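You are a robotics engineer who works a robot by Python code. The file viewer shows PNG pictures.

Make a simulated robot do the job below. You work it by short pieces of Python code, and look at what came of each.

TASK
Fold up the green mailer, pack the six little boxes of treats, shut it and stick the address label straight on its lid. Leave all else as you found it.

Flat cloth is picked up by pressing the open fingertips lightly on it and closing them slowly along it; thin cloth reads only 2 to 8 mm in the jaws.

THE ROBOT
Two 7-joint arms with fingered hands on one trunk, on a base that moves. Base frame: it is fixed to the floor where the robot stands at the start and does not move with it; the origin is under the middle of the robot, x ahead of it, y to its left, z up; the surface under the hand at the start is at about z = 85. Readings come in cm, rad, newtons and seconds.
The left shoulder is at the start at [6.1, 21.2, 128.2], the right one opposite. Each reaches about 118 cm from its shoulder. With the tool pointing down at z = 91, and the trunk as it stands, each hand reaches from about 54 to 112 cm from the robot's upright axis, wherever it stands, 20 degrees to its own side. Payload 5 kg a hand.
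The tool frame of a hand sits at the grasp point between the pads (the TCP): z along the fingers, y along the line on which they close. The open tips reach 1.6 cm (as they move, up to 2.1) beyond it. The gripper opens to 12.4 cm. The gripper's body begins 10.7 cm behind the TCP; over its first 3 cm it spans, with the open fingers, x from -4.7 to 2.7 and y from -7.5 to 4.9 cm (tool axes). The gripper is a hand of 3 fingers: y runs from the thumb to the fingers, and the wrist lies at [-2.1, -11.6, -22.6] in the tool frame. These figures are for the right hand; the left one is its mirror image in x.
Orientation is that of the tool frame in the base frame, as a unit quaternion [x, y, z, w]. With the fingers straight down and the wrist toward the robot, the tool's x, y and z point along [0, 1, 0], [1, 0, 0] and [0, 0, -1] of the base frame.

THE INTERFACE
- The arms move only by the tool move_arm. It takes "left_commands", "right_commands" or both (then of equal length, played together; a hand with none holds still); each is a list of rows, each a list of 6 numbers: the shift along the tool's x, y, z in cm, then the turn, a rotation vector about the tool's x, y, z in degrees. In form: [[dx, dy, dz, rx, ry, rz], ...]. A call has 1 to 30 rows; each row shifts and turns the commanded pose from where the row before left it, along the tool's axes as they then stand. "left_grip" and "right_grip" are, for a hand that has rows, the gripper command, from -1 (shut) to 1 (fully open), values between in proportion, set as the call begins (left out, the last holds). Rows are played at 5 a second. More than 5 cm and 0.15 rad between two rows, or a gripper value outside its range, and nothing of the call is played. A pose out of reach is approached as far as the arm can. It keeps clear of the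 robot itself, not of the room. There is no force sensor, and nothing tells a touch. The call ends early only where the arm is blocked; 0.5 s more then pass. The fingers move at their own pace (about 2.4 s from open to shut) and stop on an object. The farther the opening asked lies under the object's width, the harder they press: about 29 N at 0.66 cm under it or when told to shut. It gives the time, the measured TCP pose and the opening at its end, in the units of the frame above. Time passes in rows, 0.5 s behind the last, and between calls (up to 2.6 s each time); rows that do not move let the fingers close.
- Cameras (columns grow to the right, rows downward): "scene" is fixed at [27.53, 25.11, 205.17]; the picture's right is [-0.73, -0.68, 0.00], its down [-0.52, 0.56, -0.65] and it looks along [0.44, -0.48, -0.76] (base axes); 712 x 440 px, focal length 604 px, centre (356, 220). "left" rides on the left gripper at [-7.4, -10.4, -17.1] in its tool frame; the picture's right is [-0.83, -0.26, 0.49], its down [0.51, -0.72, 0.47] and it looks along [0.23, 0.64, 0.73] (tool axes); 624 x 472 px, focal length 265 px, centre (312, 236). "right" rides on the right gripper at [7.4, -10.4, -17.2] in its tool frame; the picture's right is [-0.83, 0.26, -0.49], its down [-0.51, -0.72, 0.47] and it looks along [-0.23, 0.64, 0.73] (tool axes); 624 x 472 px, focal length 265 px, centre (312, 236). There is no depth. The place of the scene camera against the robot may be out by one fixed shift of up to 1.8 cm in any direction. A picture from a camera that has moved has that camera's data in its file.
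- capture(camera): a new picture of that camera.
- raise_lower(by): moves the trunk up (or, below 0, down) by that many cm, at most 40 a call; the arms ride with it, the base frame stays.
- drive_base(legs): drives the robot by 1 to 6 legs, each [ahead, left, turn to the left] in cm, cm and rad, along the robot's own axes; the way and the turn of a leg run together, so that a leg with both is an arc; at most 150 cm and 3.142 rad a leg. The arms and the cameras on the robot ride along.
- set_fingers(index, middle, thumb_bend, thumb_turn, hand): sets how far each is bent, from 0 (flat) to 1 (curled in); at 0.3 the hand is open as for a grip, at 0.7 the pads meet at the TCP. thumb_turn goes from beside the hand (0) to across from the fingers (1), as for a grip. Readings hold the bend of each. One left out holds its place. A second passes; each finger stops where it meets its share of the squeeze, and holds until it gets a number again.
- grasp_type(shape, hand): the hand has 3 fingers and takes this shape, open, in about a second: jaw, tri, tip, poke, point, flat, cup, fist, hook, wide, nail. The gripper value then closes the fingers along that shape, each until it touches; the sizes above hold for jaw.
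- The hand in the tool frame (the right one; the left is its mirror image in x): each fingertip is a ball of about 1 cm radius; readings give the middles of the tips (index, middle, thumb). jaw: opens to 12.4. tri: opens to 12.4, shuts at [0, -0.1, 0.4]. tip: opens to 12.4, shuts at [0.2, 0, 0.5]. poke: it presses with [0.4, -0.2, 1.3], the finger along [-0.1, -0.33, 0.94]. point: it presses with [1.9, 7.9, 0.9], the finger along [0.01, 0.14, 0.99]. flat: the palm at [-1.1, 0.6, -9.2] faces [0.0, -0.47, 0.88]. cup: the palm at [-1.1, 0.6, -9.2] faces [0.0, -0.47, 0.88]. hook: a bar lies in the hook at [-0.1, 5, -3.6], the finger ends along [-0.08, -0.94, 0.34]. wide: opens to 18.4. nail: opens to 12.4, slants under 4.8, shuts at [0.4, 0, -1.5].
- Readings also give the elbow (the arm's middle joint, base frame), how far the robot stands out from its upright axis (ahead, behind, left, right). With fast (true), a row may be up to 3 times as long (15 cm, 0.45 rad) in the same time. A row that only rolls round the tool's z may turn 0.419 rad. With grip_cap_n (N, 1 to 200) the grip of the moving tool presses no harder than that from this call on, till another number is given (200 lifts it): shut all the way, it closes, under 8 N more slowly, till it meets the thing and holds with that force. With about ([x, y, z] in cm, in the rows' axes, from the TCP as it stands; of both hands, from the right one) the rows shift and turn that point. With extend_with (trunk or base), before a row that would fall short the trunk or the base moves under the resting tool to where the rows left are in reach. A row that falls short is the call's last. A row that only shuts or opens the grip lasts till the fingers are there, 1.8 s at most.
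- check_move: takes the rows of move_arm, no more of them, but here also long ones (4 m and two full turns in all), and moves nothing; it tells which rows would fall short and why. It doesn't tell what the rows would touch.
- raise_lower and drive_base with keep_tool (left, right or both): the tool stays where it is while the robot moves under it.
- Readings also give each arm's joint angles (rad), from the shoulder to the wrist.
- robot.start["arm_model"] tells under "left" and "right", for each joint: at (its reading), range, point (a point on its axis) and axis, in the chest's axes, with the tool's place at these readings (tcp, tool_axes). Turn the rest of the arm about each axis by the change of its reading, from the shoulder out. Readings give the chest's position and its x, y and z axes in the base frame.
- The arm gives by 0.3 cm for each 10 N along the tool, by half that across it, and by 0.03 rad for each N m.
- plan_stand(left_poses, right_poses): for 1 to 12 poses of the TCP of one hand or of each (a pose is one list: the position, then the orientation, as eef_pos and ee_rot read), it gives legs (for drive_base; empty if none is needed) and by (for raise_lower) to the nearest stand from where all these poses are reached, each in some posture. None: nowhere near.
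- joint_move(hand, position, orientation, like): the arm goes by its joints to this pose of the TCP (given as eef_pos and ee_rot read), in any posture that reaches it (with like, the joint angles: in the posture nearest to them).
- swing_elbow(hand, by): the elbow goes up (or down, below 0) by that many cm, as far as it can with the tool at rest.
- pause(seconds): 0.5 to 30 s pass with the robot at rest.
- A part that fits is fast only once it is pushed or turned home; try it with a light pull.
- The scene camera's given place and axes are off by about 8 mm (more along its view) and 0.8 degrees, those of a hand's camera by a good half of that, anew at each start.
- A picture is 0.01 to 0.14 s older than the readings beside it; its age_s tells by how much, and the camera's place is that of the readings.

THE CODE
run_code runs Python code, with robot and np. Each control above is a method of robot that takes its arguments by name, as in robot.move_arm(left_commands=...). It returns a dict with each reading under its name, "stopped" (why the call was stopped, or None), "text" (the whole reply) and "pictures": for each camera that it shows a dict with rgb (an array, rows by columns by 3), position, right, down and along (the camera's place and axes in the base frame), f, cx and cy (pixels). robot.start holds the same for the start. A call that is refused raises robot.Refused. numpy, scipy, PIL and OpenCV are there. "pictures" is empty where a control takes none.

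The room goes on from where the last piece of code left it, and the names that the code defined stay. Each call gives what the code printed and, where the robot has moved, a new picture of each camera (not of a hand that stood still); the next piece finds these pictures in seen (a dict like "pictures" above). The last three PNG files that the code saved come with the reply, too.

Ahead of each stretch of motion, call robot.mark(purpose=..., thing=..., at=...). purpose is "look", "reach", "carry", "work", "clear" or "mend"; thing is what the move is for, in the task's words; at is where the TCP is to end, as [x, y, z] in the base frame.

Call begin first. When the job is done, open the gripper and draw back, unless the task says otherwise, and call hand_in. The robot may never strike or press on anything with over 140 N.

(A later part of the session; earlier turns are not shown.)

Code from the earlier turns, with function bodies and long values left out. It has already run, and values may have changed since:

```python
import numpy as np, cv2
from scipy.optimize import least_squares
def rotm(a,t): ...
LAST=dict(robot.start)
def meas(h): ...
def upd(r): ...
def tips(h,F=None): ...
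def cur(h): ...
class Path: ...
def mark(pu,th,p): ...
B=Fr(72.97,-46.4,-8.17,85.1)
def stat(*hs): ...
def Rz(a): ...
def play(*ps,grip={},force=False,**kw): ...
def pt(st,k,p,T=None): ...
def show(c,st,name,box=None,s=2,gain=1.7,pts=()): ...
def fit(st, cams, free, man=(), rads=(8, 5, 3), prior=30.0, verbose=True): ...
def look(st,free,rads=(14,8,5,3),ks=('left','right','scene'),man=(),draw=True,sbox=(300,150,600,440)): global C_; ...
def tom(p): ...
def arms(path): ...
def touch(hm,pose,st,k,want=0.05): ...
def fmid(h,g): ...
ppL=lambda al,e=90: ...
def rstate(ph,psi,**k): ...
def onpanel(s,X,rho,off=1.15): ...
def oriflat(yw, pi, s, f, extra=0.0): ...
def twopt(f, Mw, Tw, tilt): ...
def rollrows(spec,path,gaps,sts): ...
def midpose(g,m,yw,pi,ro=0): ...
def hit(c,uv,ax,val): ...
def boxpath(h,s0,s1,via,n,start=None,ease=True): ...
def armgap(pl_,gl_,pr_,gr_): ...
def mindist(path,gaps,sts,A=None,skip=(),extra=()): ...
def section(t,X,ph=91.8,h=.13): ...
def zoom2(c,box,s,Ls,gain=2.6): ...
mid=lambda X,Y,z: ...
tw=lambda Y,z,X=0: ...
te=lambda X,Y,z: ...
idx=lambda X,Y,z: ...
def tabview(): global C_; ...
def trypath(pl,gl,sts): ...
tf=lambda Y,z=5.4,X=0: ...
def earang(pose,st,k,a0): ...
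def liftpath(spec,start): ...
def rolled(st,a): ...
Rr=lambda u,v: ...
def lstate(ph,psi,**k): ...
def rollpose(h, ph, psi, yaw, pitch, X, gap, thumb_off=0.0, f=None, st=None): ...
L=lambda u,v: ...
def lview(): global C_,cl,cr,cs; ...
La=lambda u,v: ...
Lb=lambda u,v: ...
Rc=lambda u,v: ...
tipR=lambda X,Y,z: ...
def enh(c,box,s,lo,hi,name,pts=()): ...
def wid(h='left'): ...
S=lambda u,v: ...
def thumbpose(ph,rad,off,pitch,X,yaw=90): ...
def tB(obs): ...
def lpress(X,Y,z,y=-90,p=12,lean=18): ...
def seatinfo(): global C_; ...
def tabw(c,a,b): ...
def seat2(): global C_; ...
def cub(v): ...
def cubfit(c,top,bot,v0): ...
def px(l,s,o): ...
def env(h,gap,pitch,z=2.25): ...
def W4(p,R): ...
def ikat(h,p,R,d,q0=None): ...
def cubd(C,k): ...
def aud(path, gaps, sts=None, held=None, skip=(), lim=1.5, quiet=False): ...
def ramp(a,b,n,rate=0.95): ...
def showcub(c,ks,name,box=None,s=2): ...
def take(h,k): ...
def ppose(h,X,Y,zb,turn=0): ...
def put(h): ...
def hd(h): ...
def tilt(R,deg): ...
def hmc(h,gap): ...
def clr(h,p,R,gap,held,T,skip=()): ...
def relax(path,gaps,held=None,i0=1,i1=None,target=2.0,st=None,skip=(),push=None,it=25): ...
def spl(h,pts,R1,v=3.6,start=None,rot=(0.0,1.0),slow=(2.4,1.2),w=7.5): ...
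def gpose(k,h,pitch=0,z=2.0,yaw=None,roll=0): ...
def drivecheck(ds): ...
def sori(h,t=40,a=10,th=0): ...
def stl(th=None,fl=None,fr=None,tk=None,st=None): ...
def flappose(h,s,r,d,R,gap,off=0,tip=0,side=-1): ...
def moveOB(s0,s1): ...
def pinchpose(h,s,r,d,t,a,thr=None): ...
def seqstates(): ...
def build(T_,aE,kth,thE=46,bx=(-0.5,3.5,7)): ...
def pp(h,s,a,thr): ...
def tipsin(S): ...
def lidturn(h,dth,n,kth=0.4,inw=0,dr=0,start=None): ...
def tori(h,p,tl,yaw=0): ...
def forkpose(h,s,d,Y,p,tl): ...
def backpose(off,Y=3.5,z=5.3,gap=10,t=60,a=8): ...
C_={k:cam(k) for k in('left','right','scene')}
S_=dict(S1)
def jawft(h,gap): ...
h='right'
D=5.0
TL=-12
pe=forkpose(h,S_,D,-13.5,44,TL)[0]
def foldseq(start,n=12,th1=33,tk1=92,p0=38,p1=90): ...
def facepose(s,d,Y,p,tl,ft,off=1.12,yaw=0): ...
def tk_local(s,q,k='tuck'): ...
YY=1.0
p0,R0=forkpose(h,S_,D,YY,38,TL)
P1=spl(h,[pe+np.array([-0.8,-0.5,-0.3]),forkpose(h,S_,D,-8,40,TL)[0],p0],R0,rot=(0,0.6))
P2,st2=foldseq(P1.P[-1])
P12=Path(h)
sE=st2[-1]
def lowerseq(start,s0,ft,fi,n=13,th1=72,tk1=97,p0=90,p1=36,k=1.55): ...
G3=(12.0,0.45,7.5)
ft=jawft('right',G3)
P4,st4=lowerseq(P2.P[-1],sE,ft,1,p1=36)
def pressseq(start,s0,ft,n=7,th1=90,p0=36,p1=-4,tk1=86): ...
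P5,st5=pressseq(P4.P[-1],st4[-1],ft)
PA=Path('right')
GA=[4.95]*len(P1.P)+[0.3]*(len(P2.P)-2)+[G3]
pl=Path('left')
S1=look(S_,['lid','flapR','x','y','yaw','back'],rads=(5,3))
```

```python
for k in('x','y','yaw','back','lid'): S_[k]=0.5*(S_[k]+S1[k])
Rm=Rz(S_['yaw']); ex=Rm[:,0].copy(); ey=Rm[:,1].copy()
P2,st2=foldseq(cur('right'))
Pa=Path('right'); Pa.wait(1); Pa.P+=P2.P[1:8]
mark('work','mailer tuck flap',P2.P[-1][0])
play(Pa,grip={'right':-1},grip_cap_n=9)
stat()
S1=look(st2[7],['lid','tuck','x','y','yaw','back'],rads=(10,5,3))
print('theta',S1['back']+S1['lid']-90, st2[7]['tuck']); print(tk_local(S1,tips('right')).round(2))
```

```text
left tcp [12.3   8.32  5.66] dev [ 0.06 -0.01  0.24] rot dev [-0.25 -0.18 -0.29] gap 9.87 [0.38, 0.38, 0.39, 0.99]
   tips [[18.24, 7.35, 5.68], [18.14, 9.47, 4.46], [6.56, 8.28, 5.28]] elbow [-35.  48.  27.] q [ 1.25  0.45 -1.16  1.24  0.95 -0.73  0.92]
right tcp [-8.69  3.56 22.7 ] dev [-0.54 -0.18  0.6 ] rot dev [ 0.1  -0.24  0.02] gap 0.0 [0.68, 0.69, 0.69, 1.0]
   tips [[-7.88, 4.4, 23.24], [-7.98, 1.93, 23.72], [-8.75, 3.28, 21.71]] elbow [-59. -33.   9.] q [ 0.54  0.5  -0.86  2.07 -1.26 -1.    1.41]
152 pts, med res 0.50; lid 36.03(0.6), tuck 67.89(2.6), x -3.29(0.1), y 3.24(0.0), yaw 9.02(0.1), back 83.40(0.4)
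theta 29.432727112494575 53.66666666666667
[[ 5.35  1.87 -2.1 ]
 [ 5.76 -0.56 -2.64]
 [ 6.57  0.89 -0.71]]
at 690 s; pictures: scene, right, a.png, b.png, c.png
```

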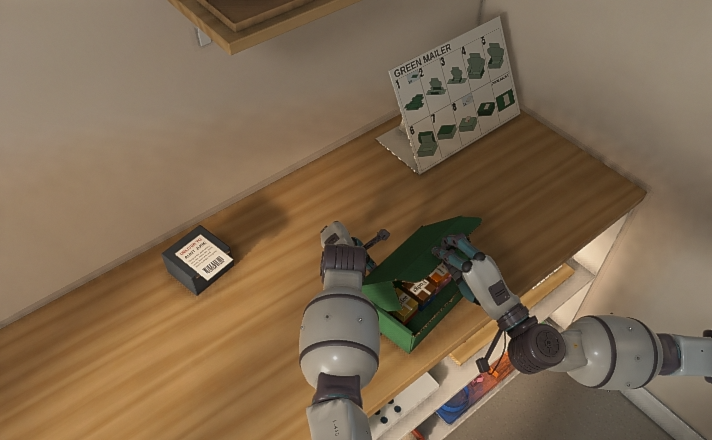

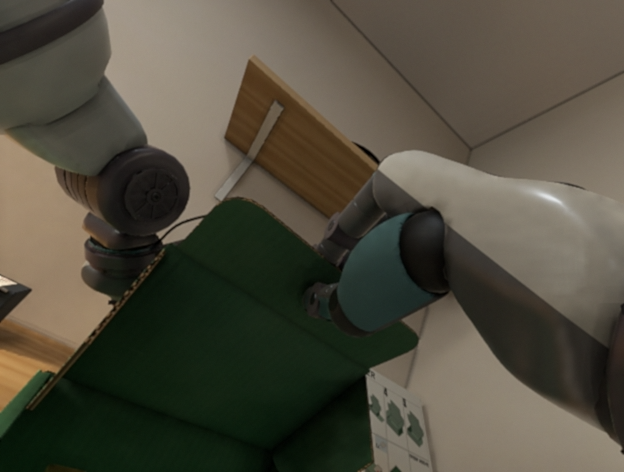

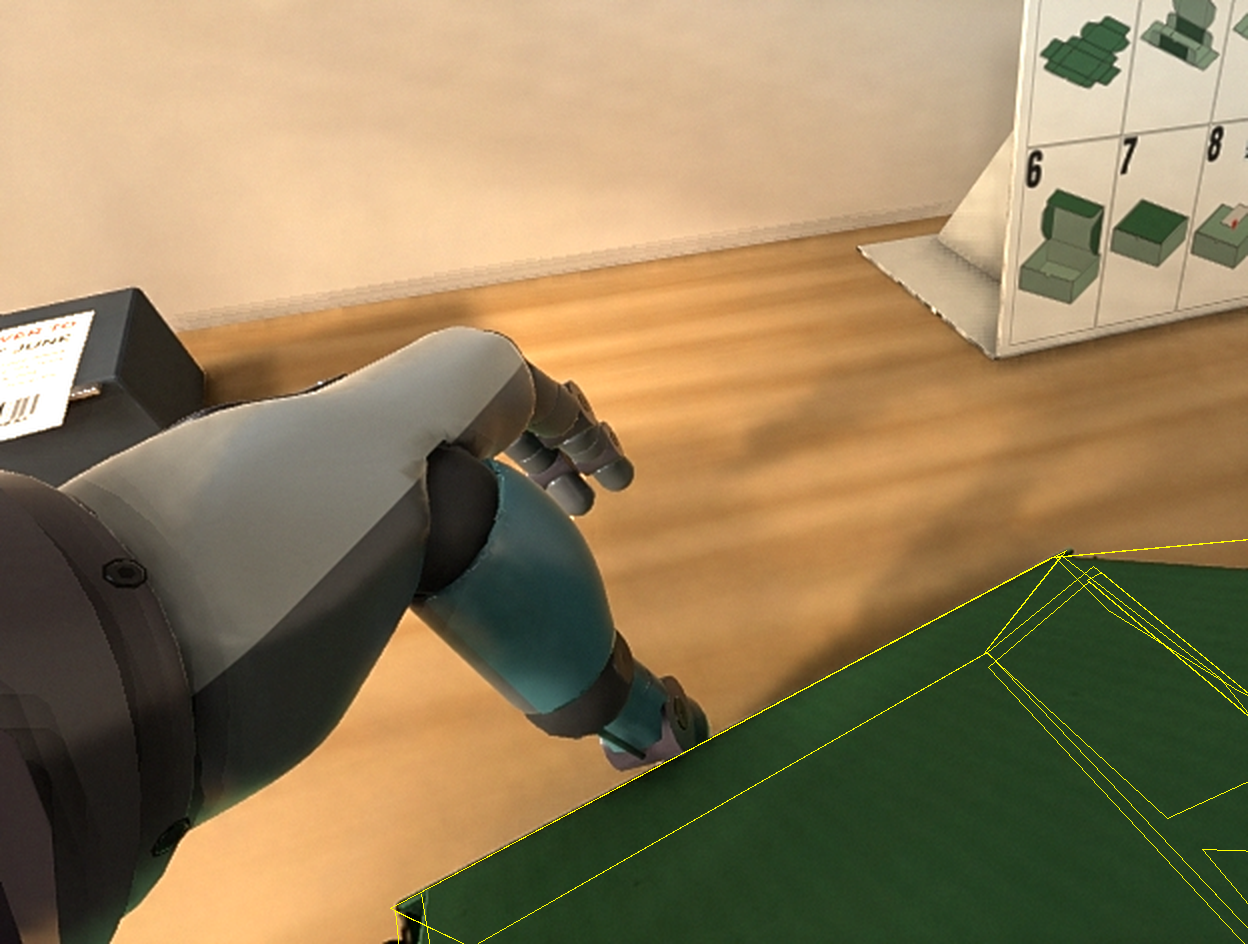

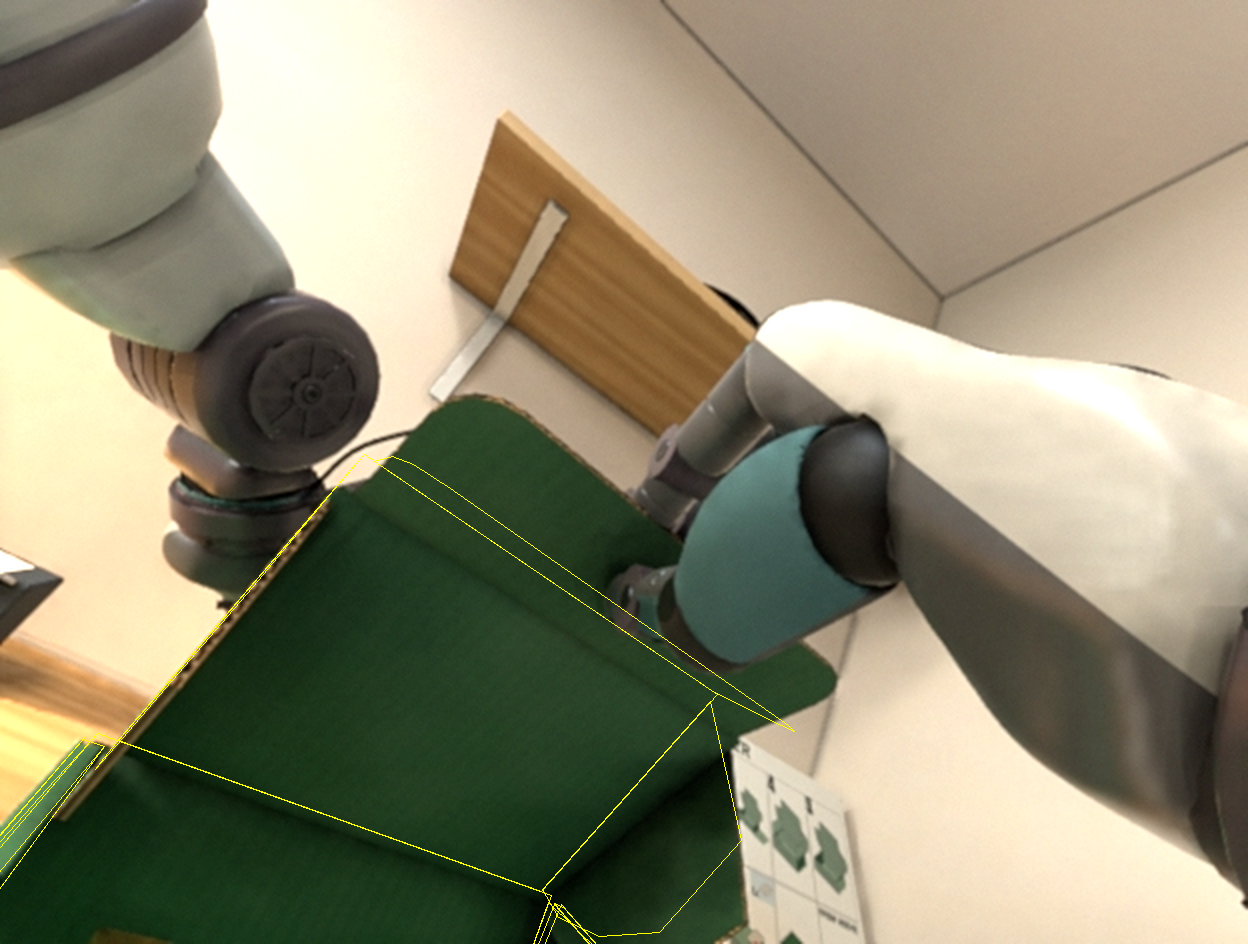

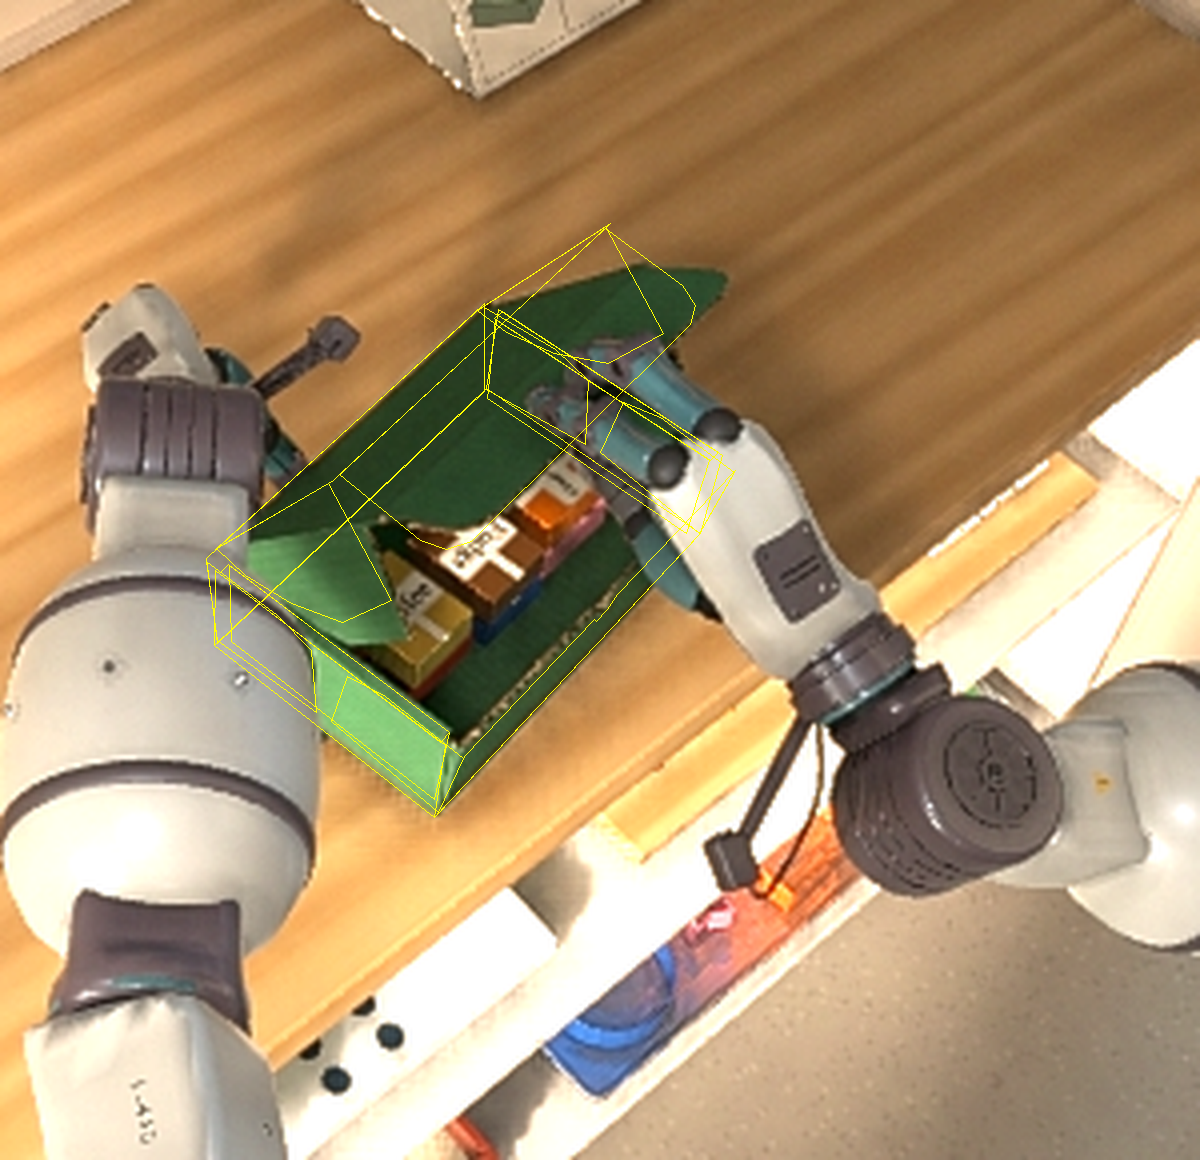

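```python
man=[(C_['scene'],'tuck',(38.55,-10.65),(300+727/4,150+273/4)),(C_['right'],'lid',(32,11.7),(338/2,486/2))]
S1=fit(stl(39,tk=25,fl=88,fr=88),[C_['right'],C_['scene'],C_['left']],['lid','tuck'],rads=(14,8,5),man=man)
S1=fit(S1,[C_['right'],C_['scene'],C_['left']],['lid','tuck','x','y','yaw','back','flapR'],rads=(5,3))
print('theta',S1['back']+S1['lid']-90); print(tk_local(S1,tips('right')).round(2))
show(C_['right'],S1,'b.png',s=2,gain=2.2); show(C_['scene'],S1,'c.png',(340,180,520,360),6,gain=1.6)
print(LAST['right_fingertips'],LAST['left_fingertips'])
```

```text
216 pts, med res 1.32; lid 45.44(0.3), tuck 21.58(0.7)
208 pts, med res 0.45; lid 46.53(0.5), tuck 19.53(0.7), x -3.29(0.1), y 3.22(0.0), yaw 9.05(0.1), back 83.44(0.4), flapR 83.27(2.2)
theta 39.9702212983172
[[ 4.28  1.89 -1.04]
 [ 4.94 -0.54 -1.21]
 [ 4.4   0.91  0.81]]
[[0.86, 0.78, 0.56], [-1.64, 1.12, 0.53], [-0.23, -0.98, 0.24]] [[-0.79, 5.95, 0.46], [1.66, 5.82, 0.44], [0.09, -5.74, 0.36]]
at 690 s; pictures: b.png, c.png
```

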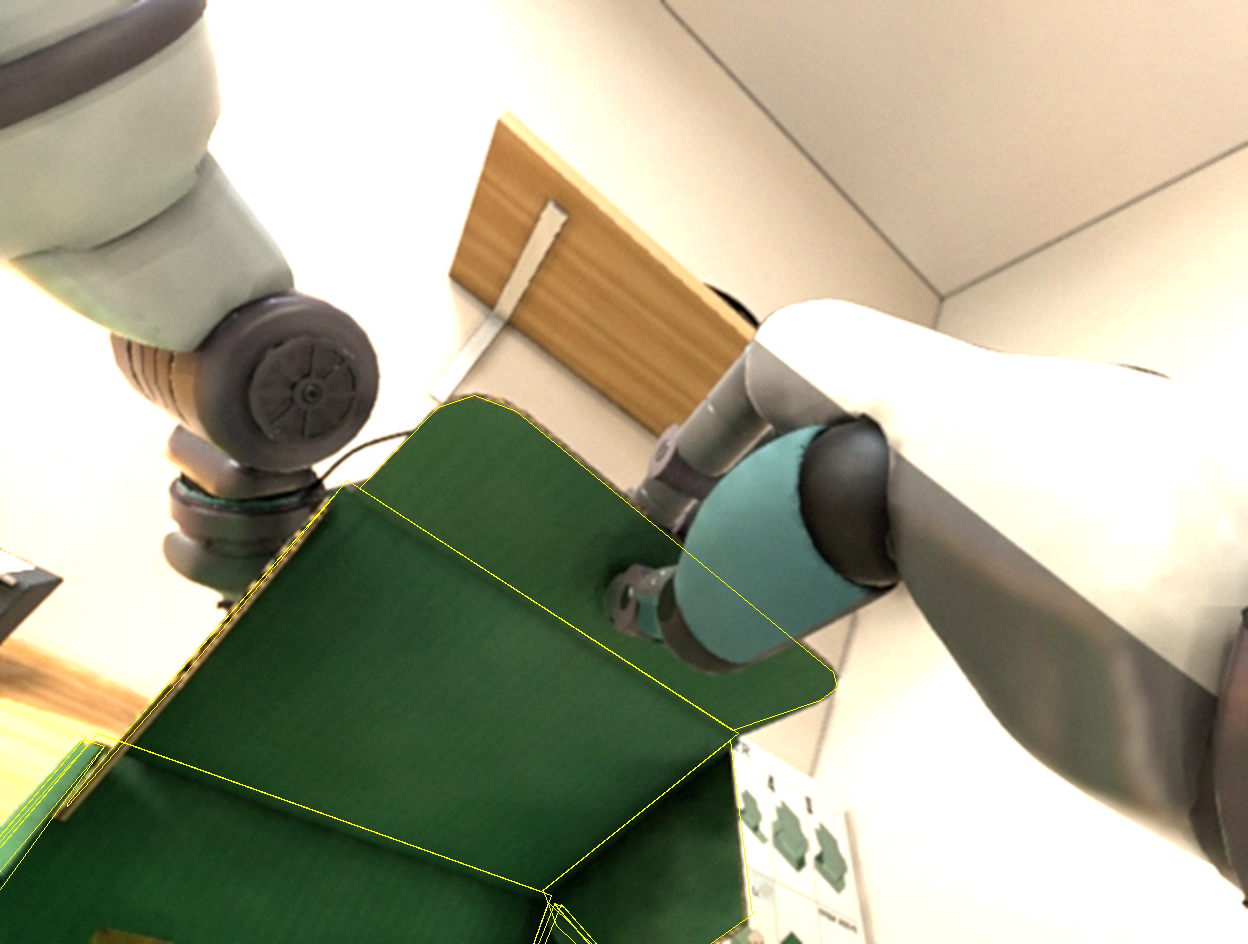

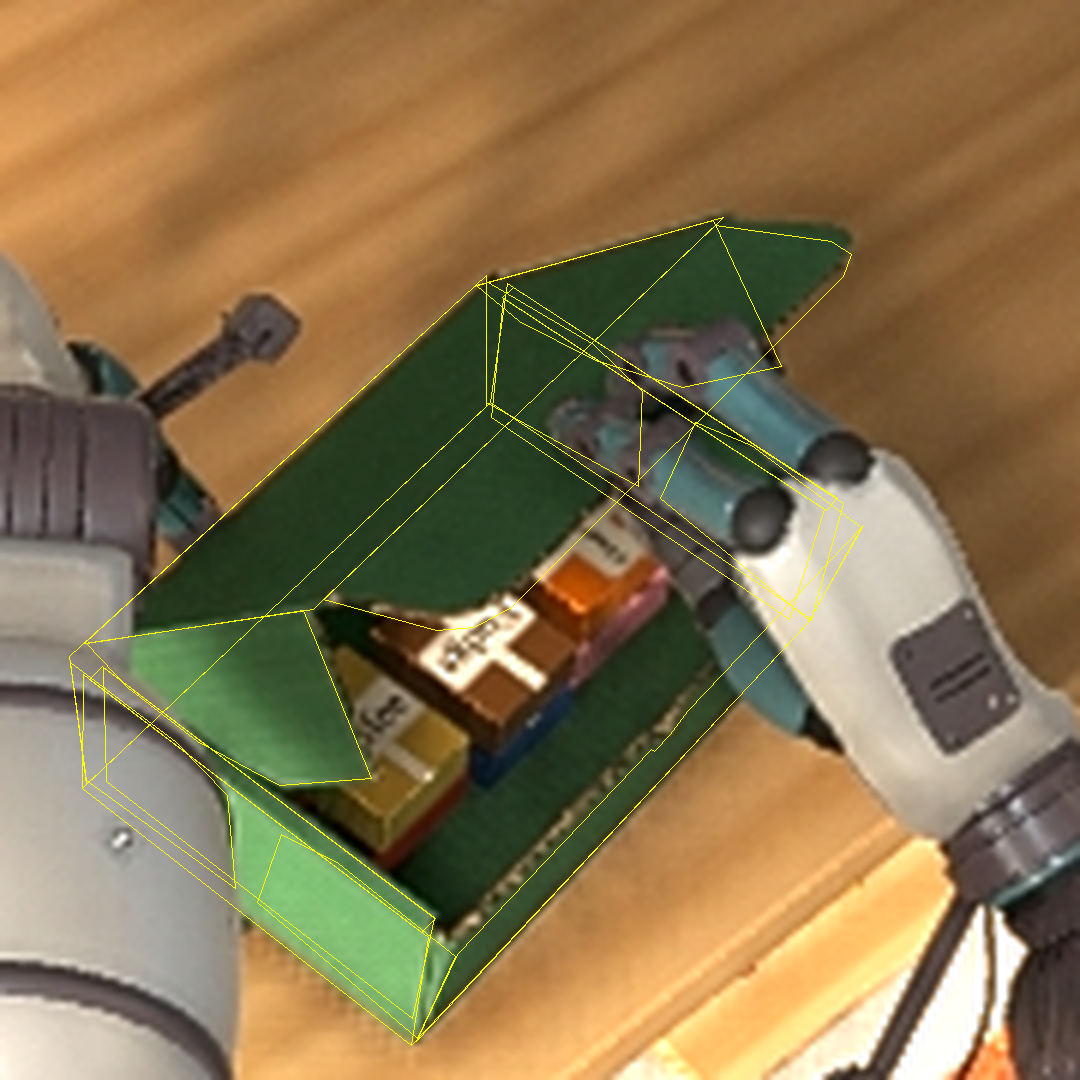

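```python
for k in('x','y','yaw','back','lid','tuck'): S_[k]=S1[k]
S_['flapL']=88; S_['flapR']=87
YAW0=7.84
Rm=Rz(S_['yaw']); ex=Rm[:,0].copy(); ey=Rm[:,1].copy()
pc,Rc=cur('right'); pm=B.l(meas('right')[0])
mid=lambda p,R:p+R@np.array([0,0,.4])
def solve2(q,d,st=None):
    r=least_squares(lambda v:(pt(stl(v[0],tk=v[1],st=st),'tuck',(32+d,tom(q)[1]))-q),[35,45]); return r.x.round(1)
print('pitch',np.degrees(np.arctan2(Rc[2,1],Rc[:,1]@ex)),'cmd equiv',solve2(mid(pc,Rc),4.5),'meas equiv',solve2(mid(pm,Rc),4.5),tom(mid(pc,Rc)))
def foldto(wps,d=4.5,Y=0.75,start=None):
    P=Path('right',start); sts=[S_]
    for th,tk,p in wps:
        s=stl(th,tk=tk); P.P.append(forkpose('right',s,d,Y,p,TL)); sts.append(s)
    return P,sts
Pb,stb=foldto([(36,40,80),(35,42,87),(34,46,94),(33,52,100),(32,60,104),(32,70,106),(32,80,106),(33,90,106)])
aud(Pb,[0.3],stb,lim=3,skip=('tuck','lid'))
print([(a[2].round(2).tolist(),a[0].round(0).tolist()) for a in arms(Pb)[::2]])
print(robot.check_move(right_commands=Pb.rows())['text'][:300])
```

```text
pitch 73.33975116940466 cmd equiv [34.3 44.7] meas equiv [39.3 20.2] [-4.35  1.19 21.99]
  6    table/wrist 2.7
  7    table/wrist 2.3
  8    table/wrist 1.9 front/thumb1 2.6
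right n 8 margin 0.46 min|q6| 0.98 q [ 0.6  0.4 -1.   1.6 -2.  -1.3  2.2] el [-55. -29.   9.] step 0.9 7.0
[([0.54, 0.49, -0.87, 2.05, -1.27, -0.99, 1.42], [-58.0, -33.0, 9.0]), ([0.54, 0.49, -0.89, 1.92, -1.65, -1.03, 1.78], [-59.0, -33.0, 9.0]), ([0.59, 0.46, -0.95, 1.75, -1.92, -1.19, 2.05], [-57.0, -31.0, 9.0]), ([0.62, 0.43, -0.97, 1.63, -2.03, -1.29, 2.16], [-55.0, -30.0, 9.0]), ([0.62, 0.42, -0.98, 1.59, -2.04, -1.32, 2.19], [-55.0, -29.0, 9.0])]
every row is in reach
right fingertips at the last pose, as now bent (base frame): [[66.9, -41.2, 104.8], [66.3, -43.7, 105.0], [66.8, -42.2, 103.0]]
at 690 s; pictures: scene
```

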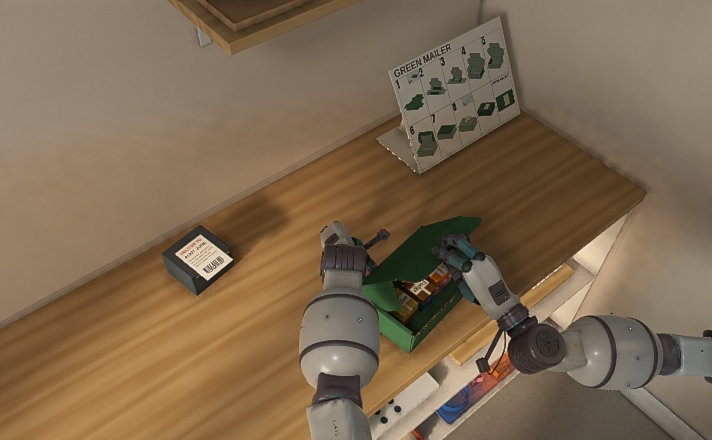

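```python
Pb,stb=foldto([(35,40,80),(34,41,87),(33,44,94),(32,49,100)])
play(Pb)
stat()
S1=look(stl(33,tk=44),['lid','tuck'],rads=(14,8,5),draw=False)
S1=look(S1,['lid','tuck','x','y','yaw','back'],rads=(5,3),sbox=(340,170,540,370))
print('theta',S1['back']+S1['lid']-90); print(tk_local(S1,tips('right')).round(2)); print(LAST['right_fingertips'],LAST['left_fingertips'])
```

```text
left tcp [12.41  8.36  5.5 ] dev [0.17 0.03 0.08] rot dev [-0.25 -0.18 -0.29] gap 10.14 [0.38, 0.38, 0.37, 0.98]
   tips [[18.35, 7.38, 5.52], [18.24, 9.51, 4.3], [6.22, 8.24, 5.1]] elbow [-35.  48.  27.] q [ 1.25  0.45 -1.16  1.24  0.94 -0.72  0.92]
right tcp [-7.67  3.32 22.17] dev [-0.08 -0.06  0.06] rot dev [-0.17  0.46 -0.01] gap 0.0 [0.68, 0.69, 0.69, 1.0]
   tips [[-7.2, 4.13, 23.06], [-7.41, 1.63, 23.31], [-7.32, 3.2, 21.17]] elbow [-56. -31.   9.] q [ 0.59  0.47 -0.95  1.77 -1.9  -1.18  2.03]
161 pts, med res 1.68; lid 38.07(0.3), tuck 45.05(0.9)
181 pts, med res 0.42; lid 39.64(0.6), tuck 46.22(0.5), x -3.15(0.1), y 2.94(0.0), yaw 11.26(0.1), back 83.20(0.5)
theta 32.84169120424096
[[ 4.43  1.97 -0.89]
 [ 5.16 -0.45 -1.  ]
 [ 4.36  1.07  1.02]]
[[0.86, 0.78, 0.56], [-1.64, 1.12, 0.53], [-0.14, -1.04, 0.19]] [[-0.79, 5.95, 0.46], [1.66, 5.82, 0.44], [0.03, -6.19, 0.42]]
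at 692 s; pictures: scene, right, a.png, b.png, c.png
```

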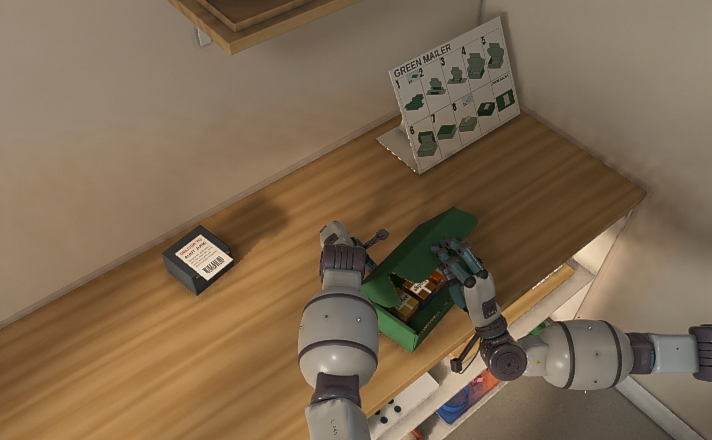

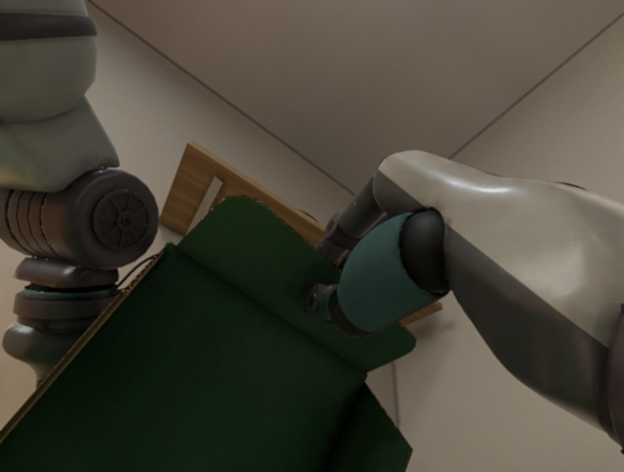

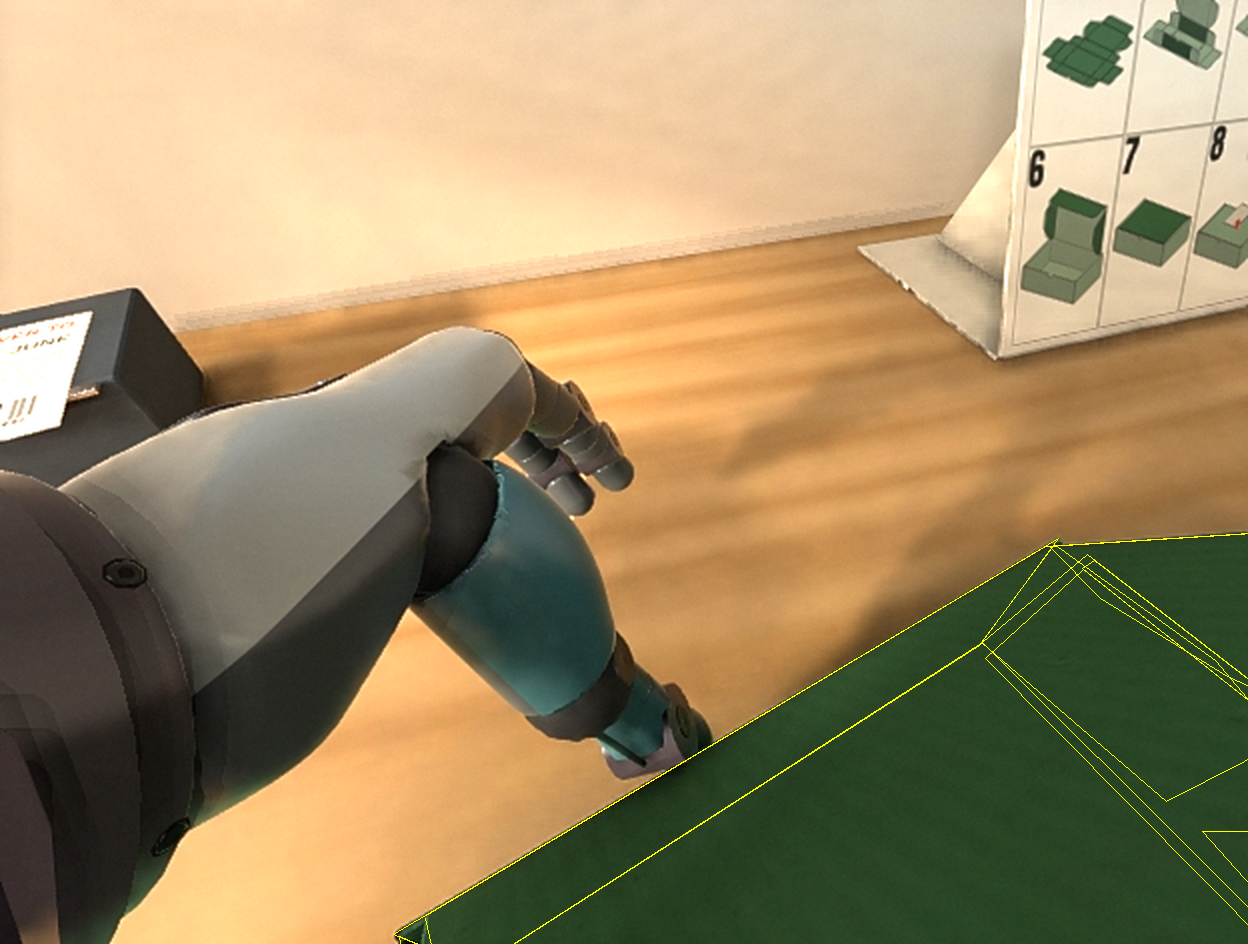

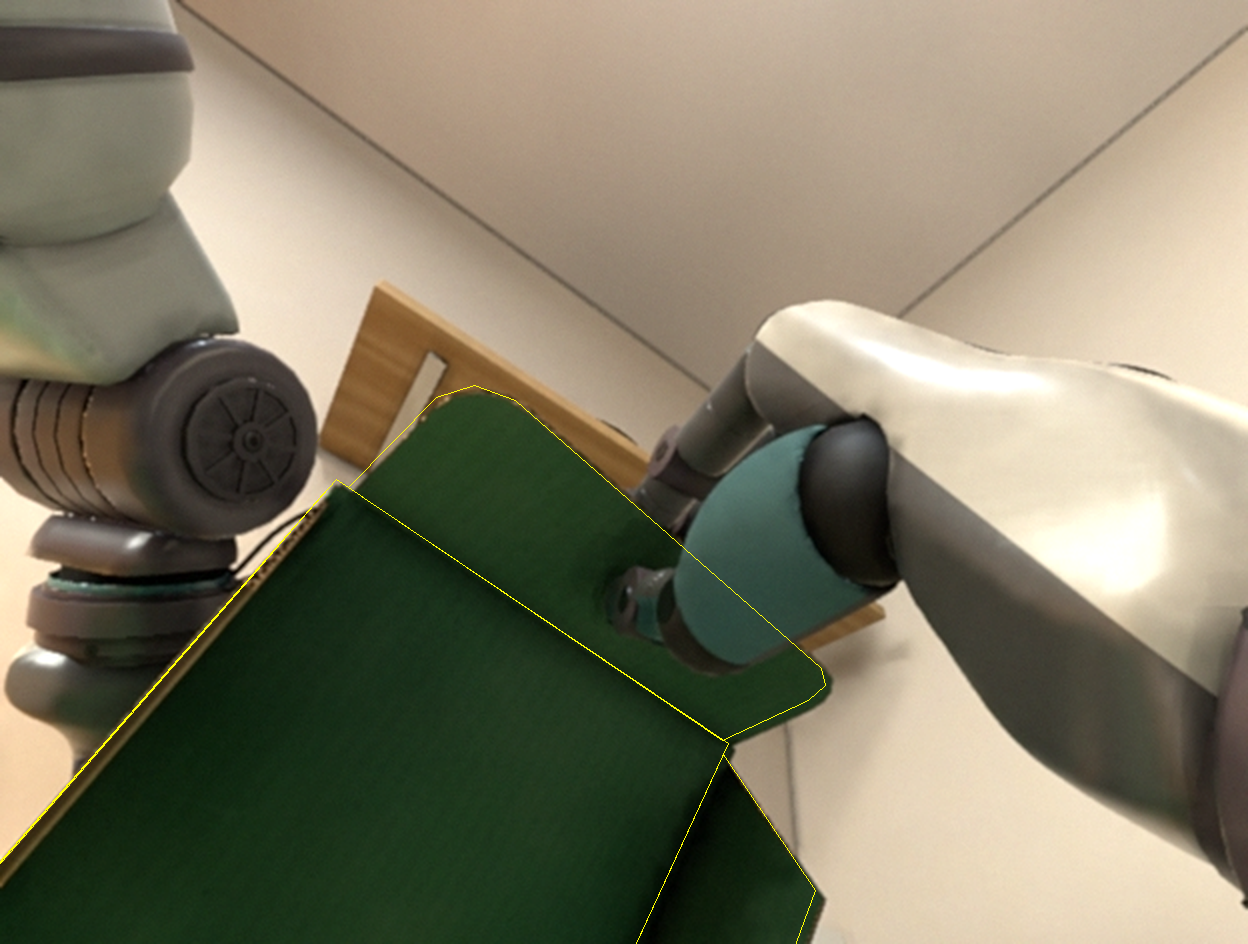

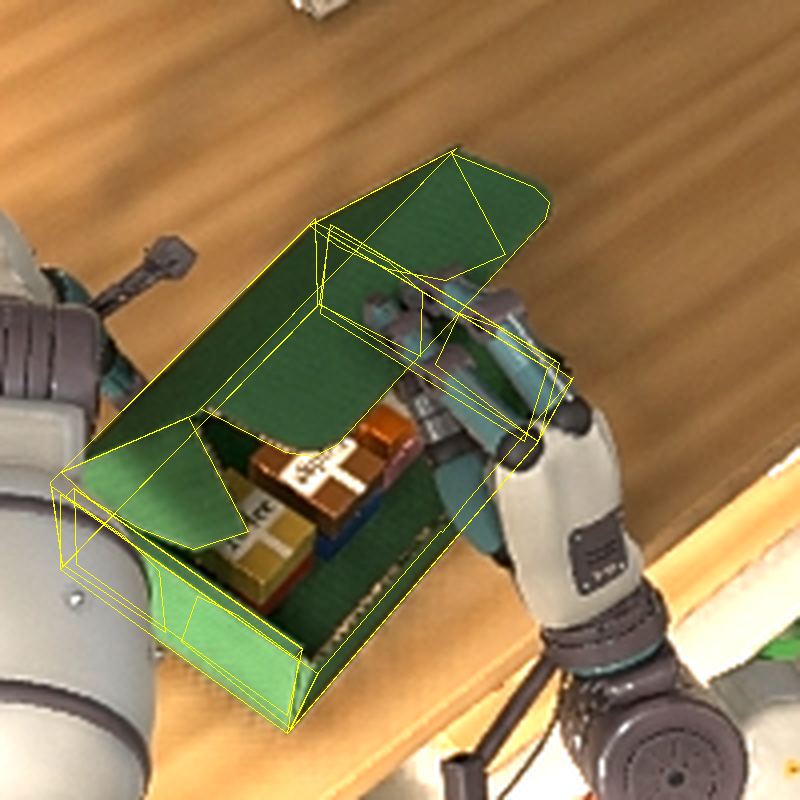

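```python
for k in('x','y','yaw','back','lid','tuck'): S_[k]=S1[k]
Rm=Rz(S_['yaw']); ex=Rm[:,0].copy(); ey=Rm[:,1].copy()
def relfold(wps,d=4.55):
    P=Path('right'); p0,R0=P.P[0]; sts=[S_]; m0=pt(S_,'tuck',(32+d,0))
    for th,tk,dp in wps:
        s=stl(th,tk=tk); R=rotm(-ey,np.radians(dp))@R0; m=mid(p0,R0)+pt(s,'tuck',(32+d,0))-m0
        P.P.append((m-R@np.array([0,0,.4]),R)); sts.append(s)
    return P,sts
Pc,stc=relfold([(32.5,55,1.5),(32.5,64,3),(32.5,72,3),(33,80,3),(33,87,3)])
aud(Pc,[0.3],stc,lim=3,skip=('tuck','lid'))
play(Pc)
stat()
S1=look(stl(34,tk=82),['lid','tuck'],rads=(14,8,5),draw=False)
S1=look(S1,['lid','tuck','x','y','yaw','back'],rads=(5,3),sbox=(340,170,540,370))
print('theta',S1['back']+S1['lid']-90); print(tk_local(S1,tips('right')).round(2)); print(LAST['right_fingertips'],LAST['left_fingertips'])
```

```text
5    front/thumb1 3.0
right n 5 margin 0.73 min|q6| 1.19 q [ 0.6  0.4 -1.   1.6 -2.  -1.3  2.1] el [-55. -30.   9.] step 0.7 1.5
left tcp [12.31  8.31  5.52] dev [ 0.08 -0.02  0.1 ] rot dev [-0.23 -0.2  -0.36] gap 10.15 [0.38, 0.38, 0.37, 0.98]
   tips [[18.25, 7.33, 5.54], [18.15, 9.46, 4.33], [6.12, 8.2, 5.12]] elbow [-35.  48.  27.] q [ 1.25  0.45 -1.16  1.24  0.94 -0.72  0.92]
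right tcp [-7.3   3.29 19.08] dev [-0.19 -0.19  0.15] rot dev [-0.19 -0.43  0.12] gap 0.0 [0.67, 0.7, 0.69, 1.0]
   tips [[-6.89, 4.16, 20.24], [-7.17, 1.63, 20.0], [-6.81, 3.33, 18.16]] elbow [-56. -30.   9.] q [ 0.61  0.44 -0.98  1.64 -2.   -1.28  2.15]
238 pts, med res 1.13; lid 39.96(0.2), tuck 87.35(0.2)
209 pts, med res 0.46; lid 40.25(0.6), tuck 87.74(0.2), x -3.28(0.1), y 2.84(0.0), yaw 11.15(0.1), back 82.59(0.6)
theta 32.83737760913533
[[ 3.84  1.99 -0.99]
 [ 4.62 -0.42 -1.17]
 [ 4.96  1.16  0.76]]
[[0.94, 1.0, 0.62], [-1.6, 0.92, 0.42], [0.02, -1.01, 0.27]] [[-0.79, 5.95, 0.46], [1.66, 5.82, 0.44], [0.03, -6.19, 0.42]]
at 693 s; pictures: scene, right, a.png, b.png, c.png
```

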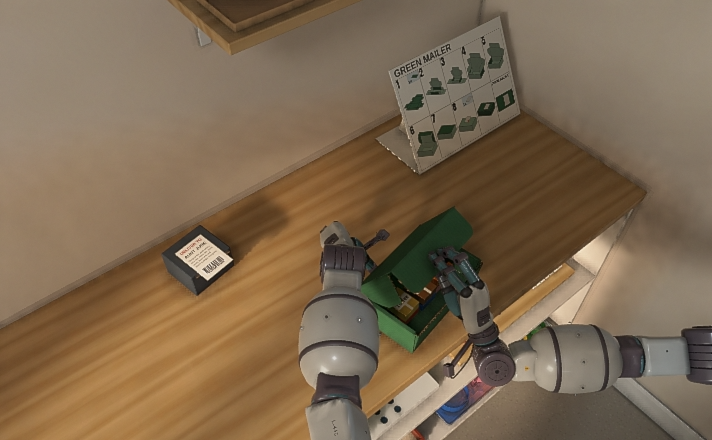

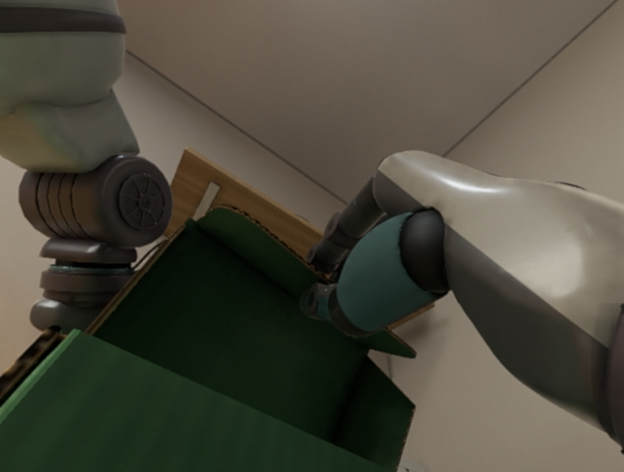

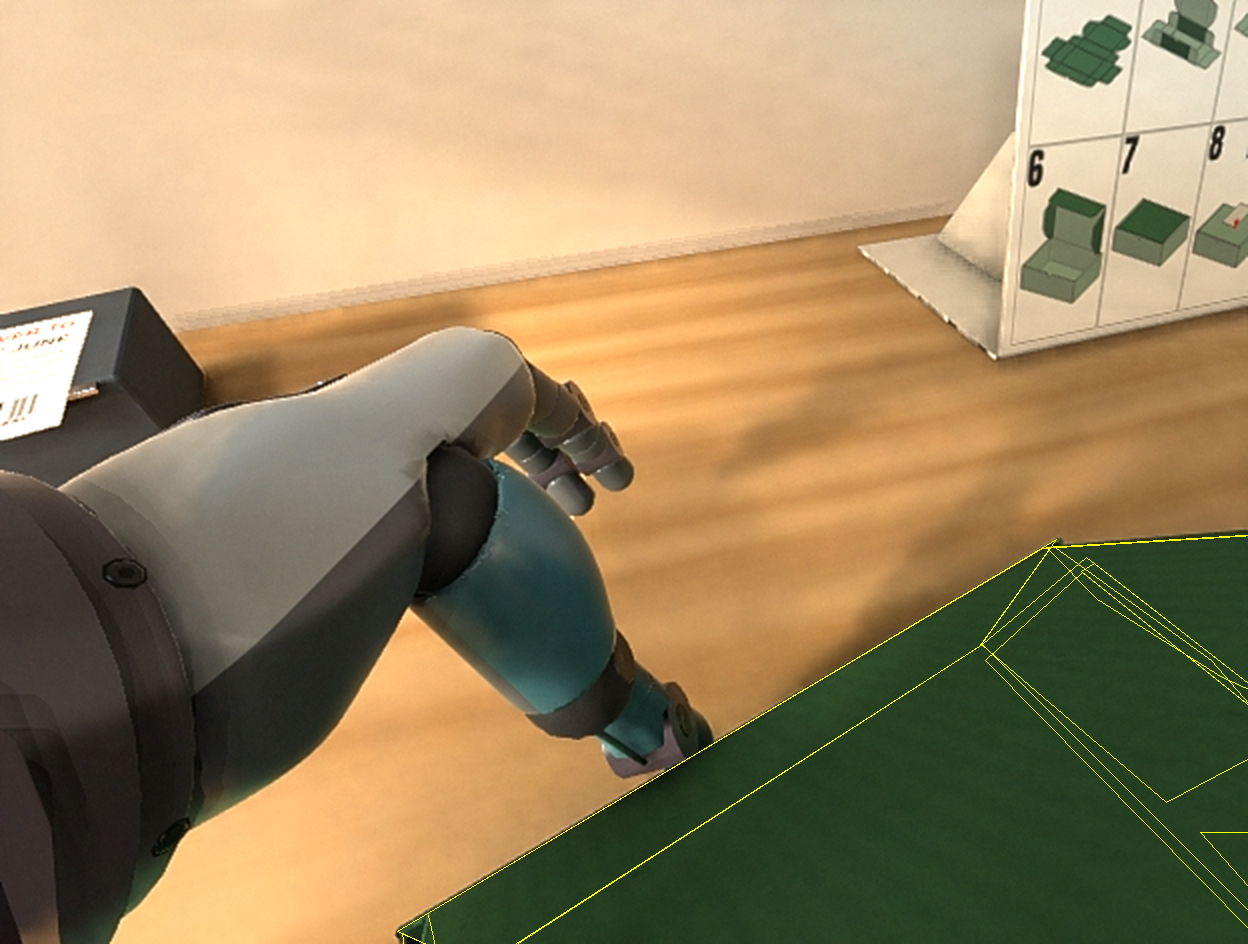

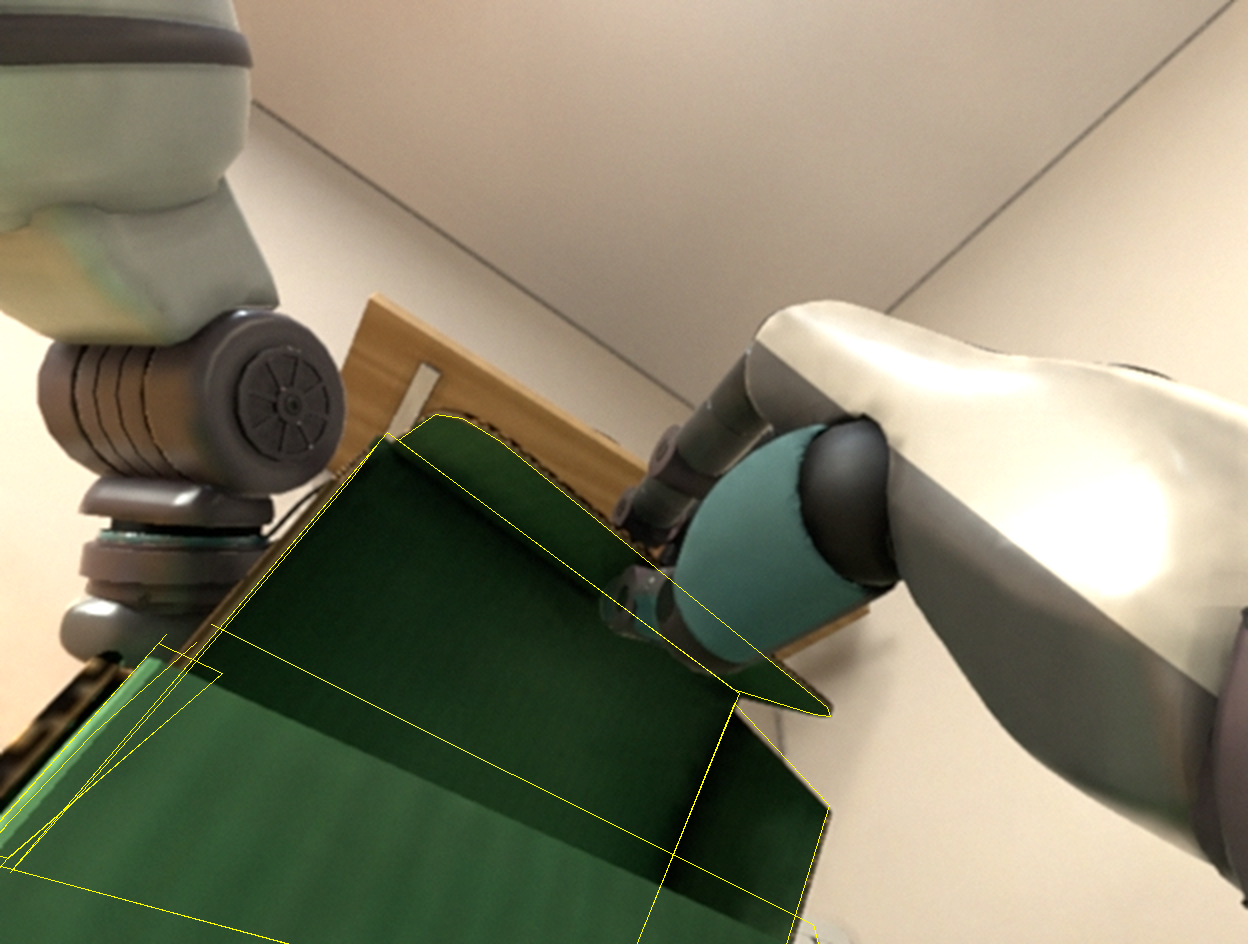

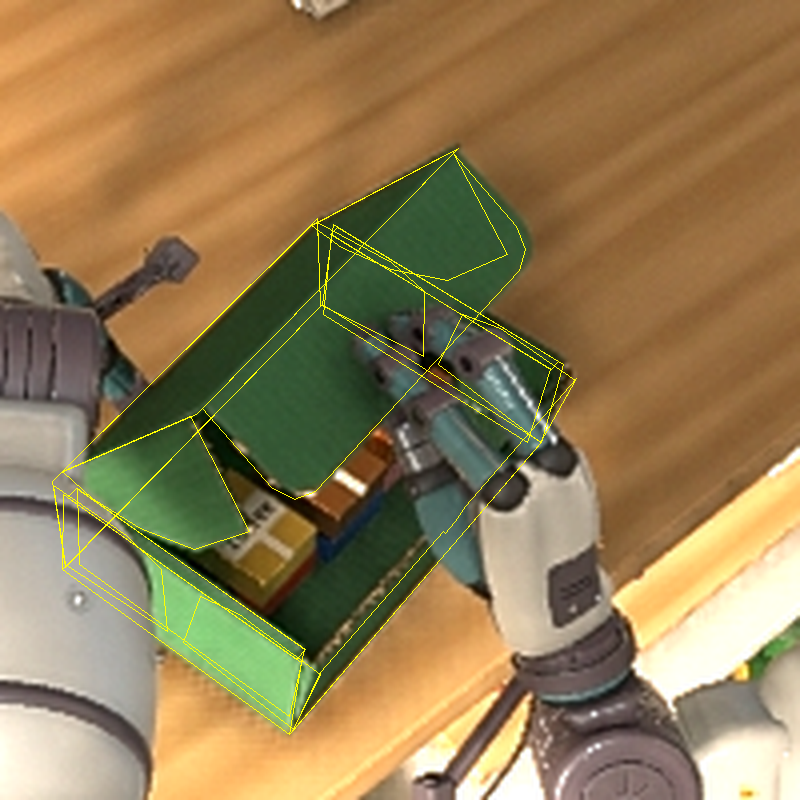

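```python
for k in('x','y','yaw','back','lid','tuck'): S_[k]=S1[k]
S_['back']=83.2; S_['lid']=32.8+90-83.2; S_['x']=-3.2; S_['y']=2.9
Rm=Rz(S_['yaw']); ex=Rm[:,0].copy(); ey=Rm[:,1].copy()
Pt=Path('right').wait(1); aud(Pt,[(12,0.0,7.5)],lim=2.5)
mark('work','mailer tuck flap',cur('right')[0])
r=upd(robot.set_fingers(index=0.31,thumb_bend=0.46,hand='right'))
stat('right')
S1=look(S_,['lid','tuck'],rads=(10,5,3),sbox=(340,170,540,370))
print('theta',S1['back']+S1['lid']-90); print(tk_local(S1,tips('right')).round(2)); print(LAST['right_fingertips'])
```

```text
0    tuck/middleT -0.2
  1    tuck/middleT -0.2
right n 1 margin 0.73 min|q6| 1.27 q [ 0.6  0.4 -1.   1.6 -2.  -1.3  2.1] el [-55. -30.   9.] step 0.0 0.0
right tcp [-7.32  3.47 19.06] dev [-0.21 -0.01  0.13] rot dev [-0.42 -0.09 -0.01] gap 5.32 [0.51, 0.68, 0.56, 1.0]
   tips [[-6.97, 4.23, 22.21], [-7.13, 1.79, 20.31], [-6.06, 3.14, 15.5]] elbow [-56. -30.   9.] q [ 0.61  0.44 -0.98  1.64 -1.99 -1.27  2.14]
207 pts, med res 0.47; lid 39.24(0.2), tuck 86.26(0.2)
theta 32.43992607013594
[[ 3.1   2.04 -2.62]
 [ 4.56 -0.33 -1.25]
 [ 5.72  0.79  3.6 ]]
[[0.91, 2.97, 0.99], [-1.61, 1.23, 0.55], [-0.41, -3.74, 0.45]]
at 695 s; pictures: scene, right, a.png, b.png, c.png
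```

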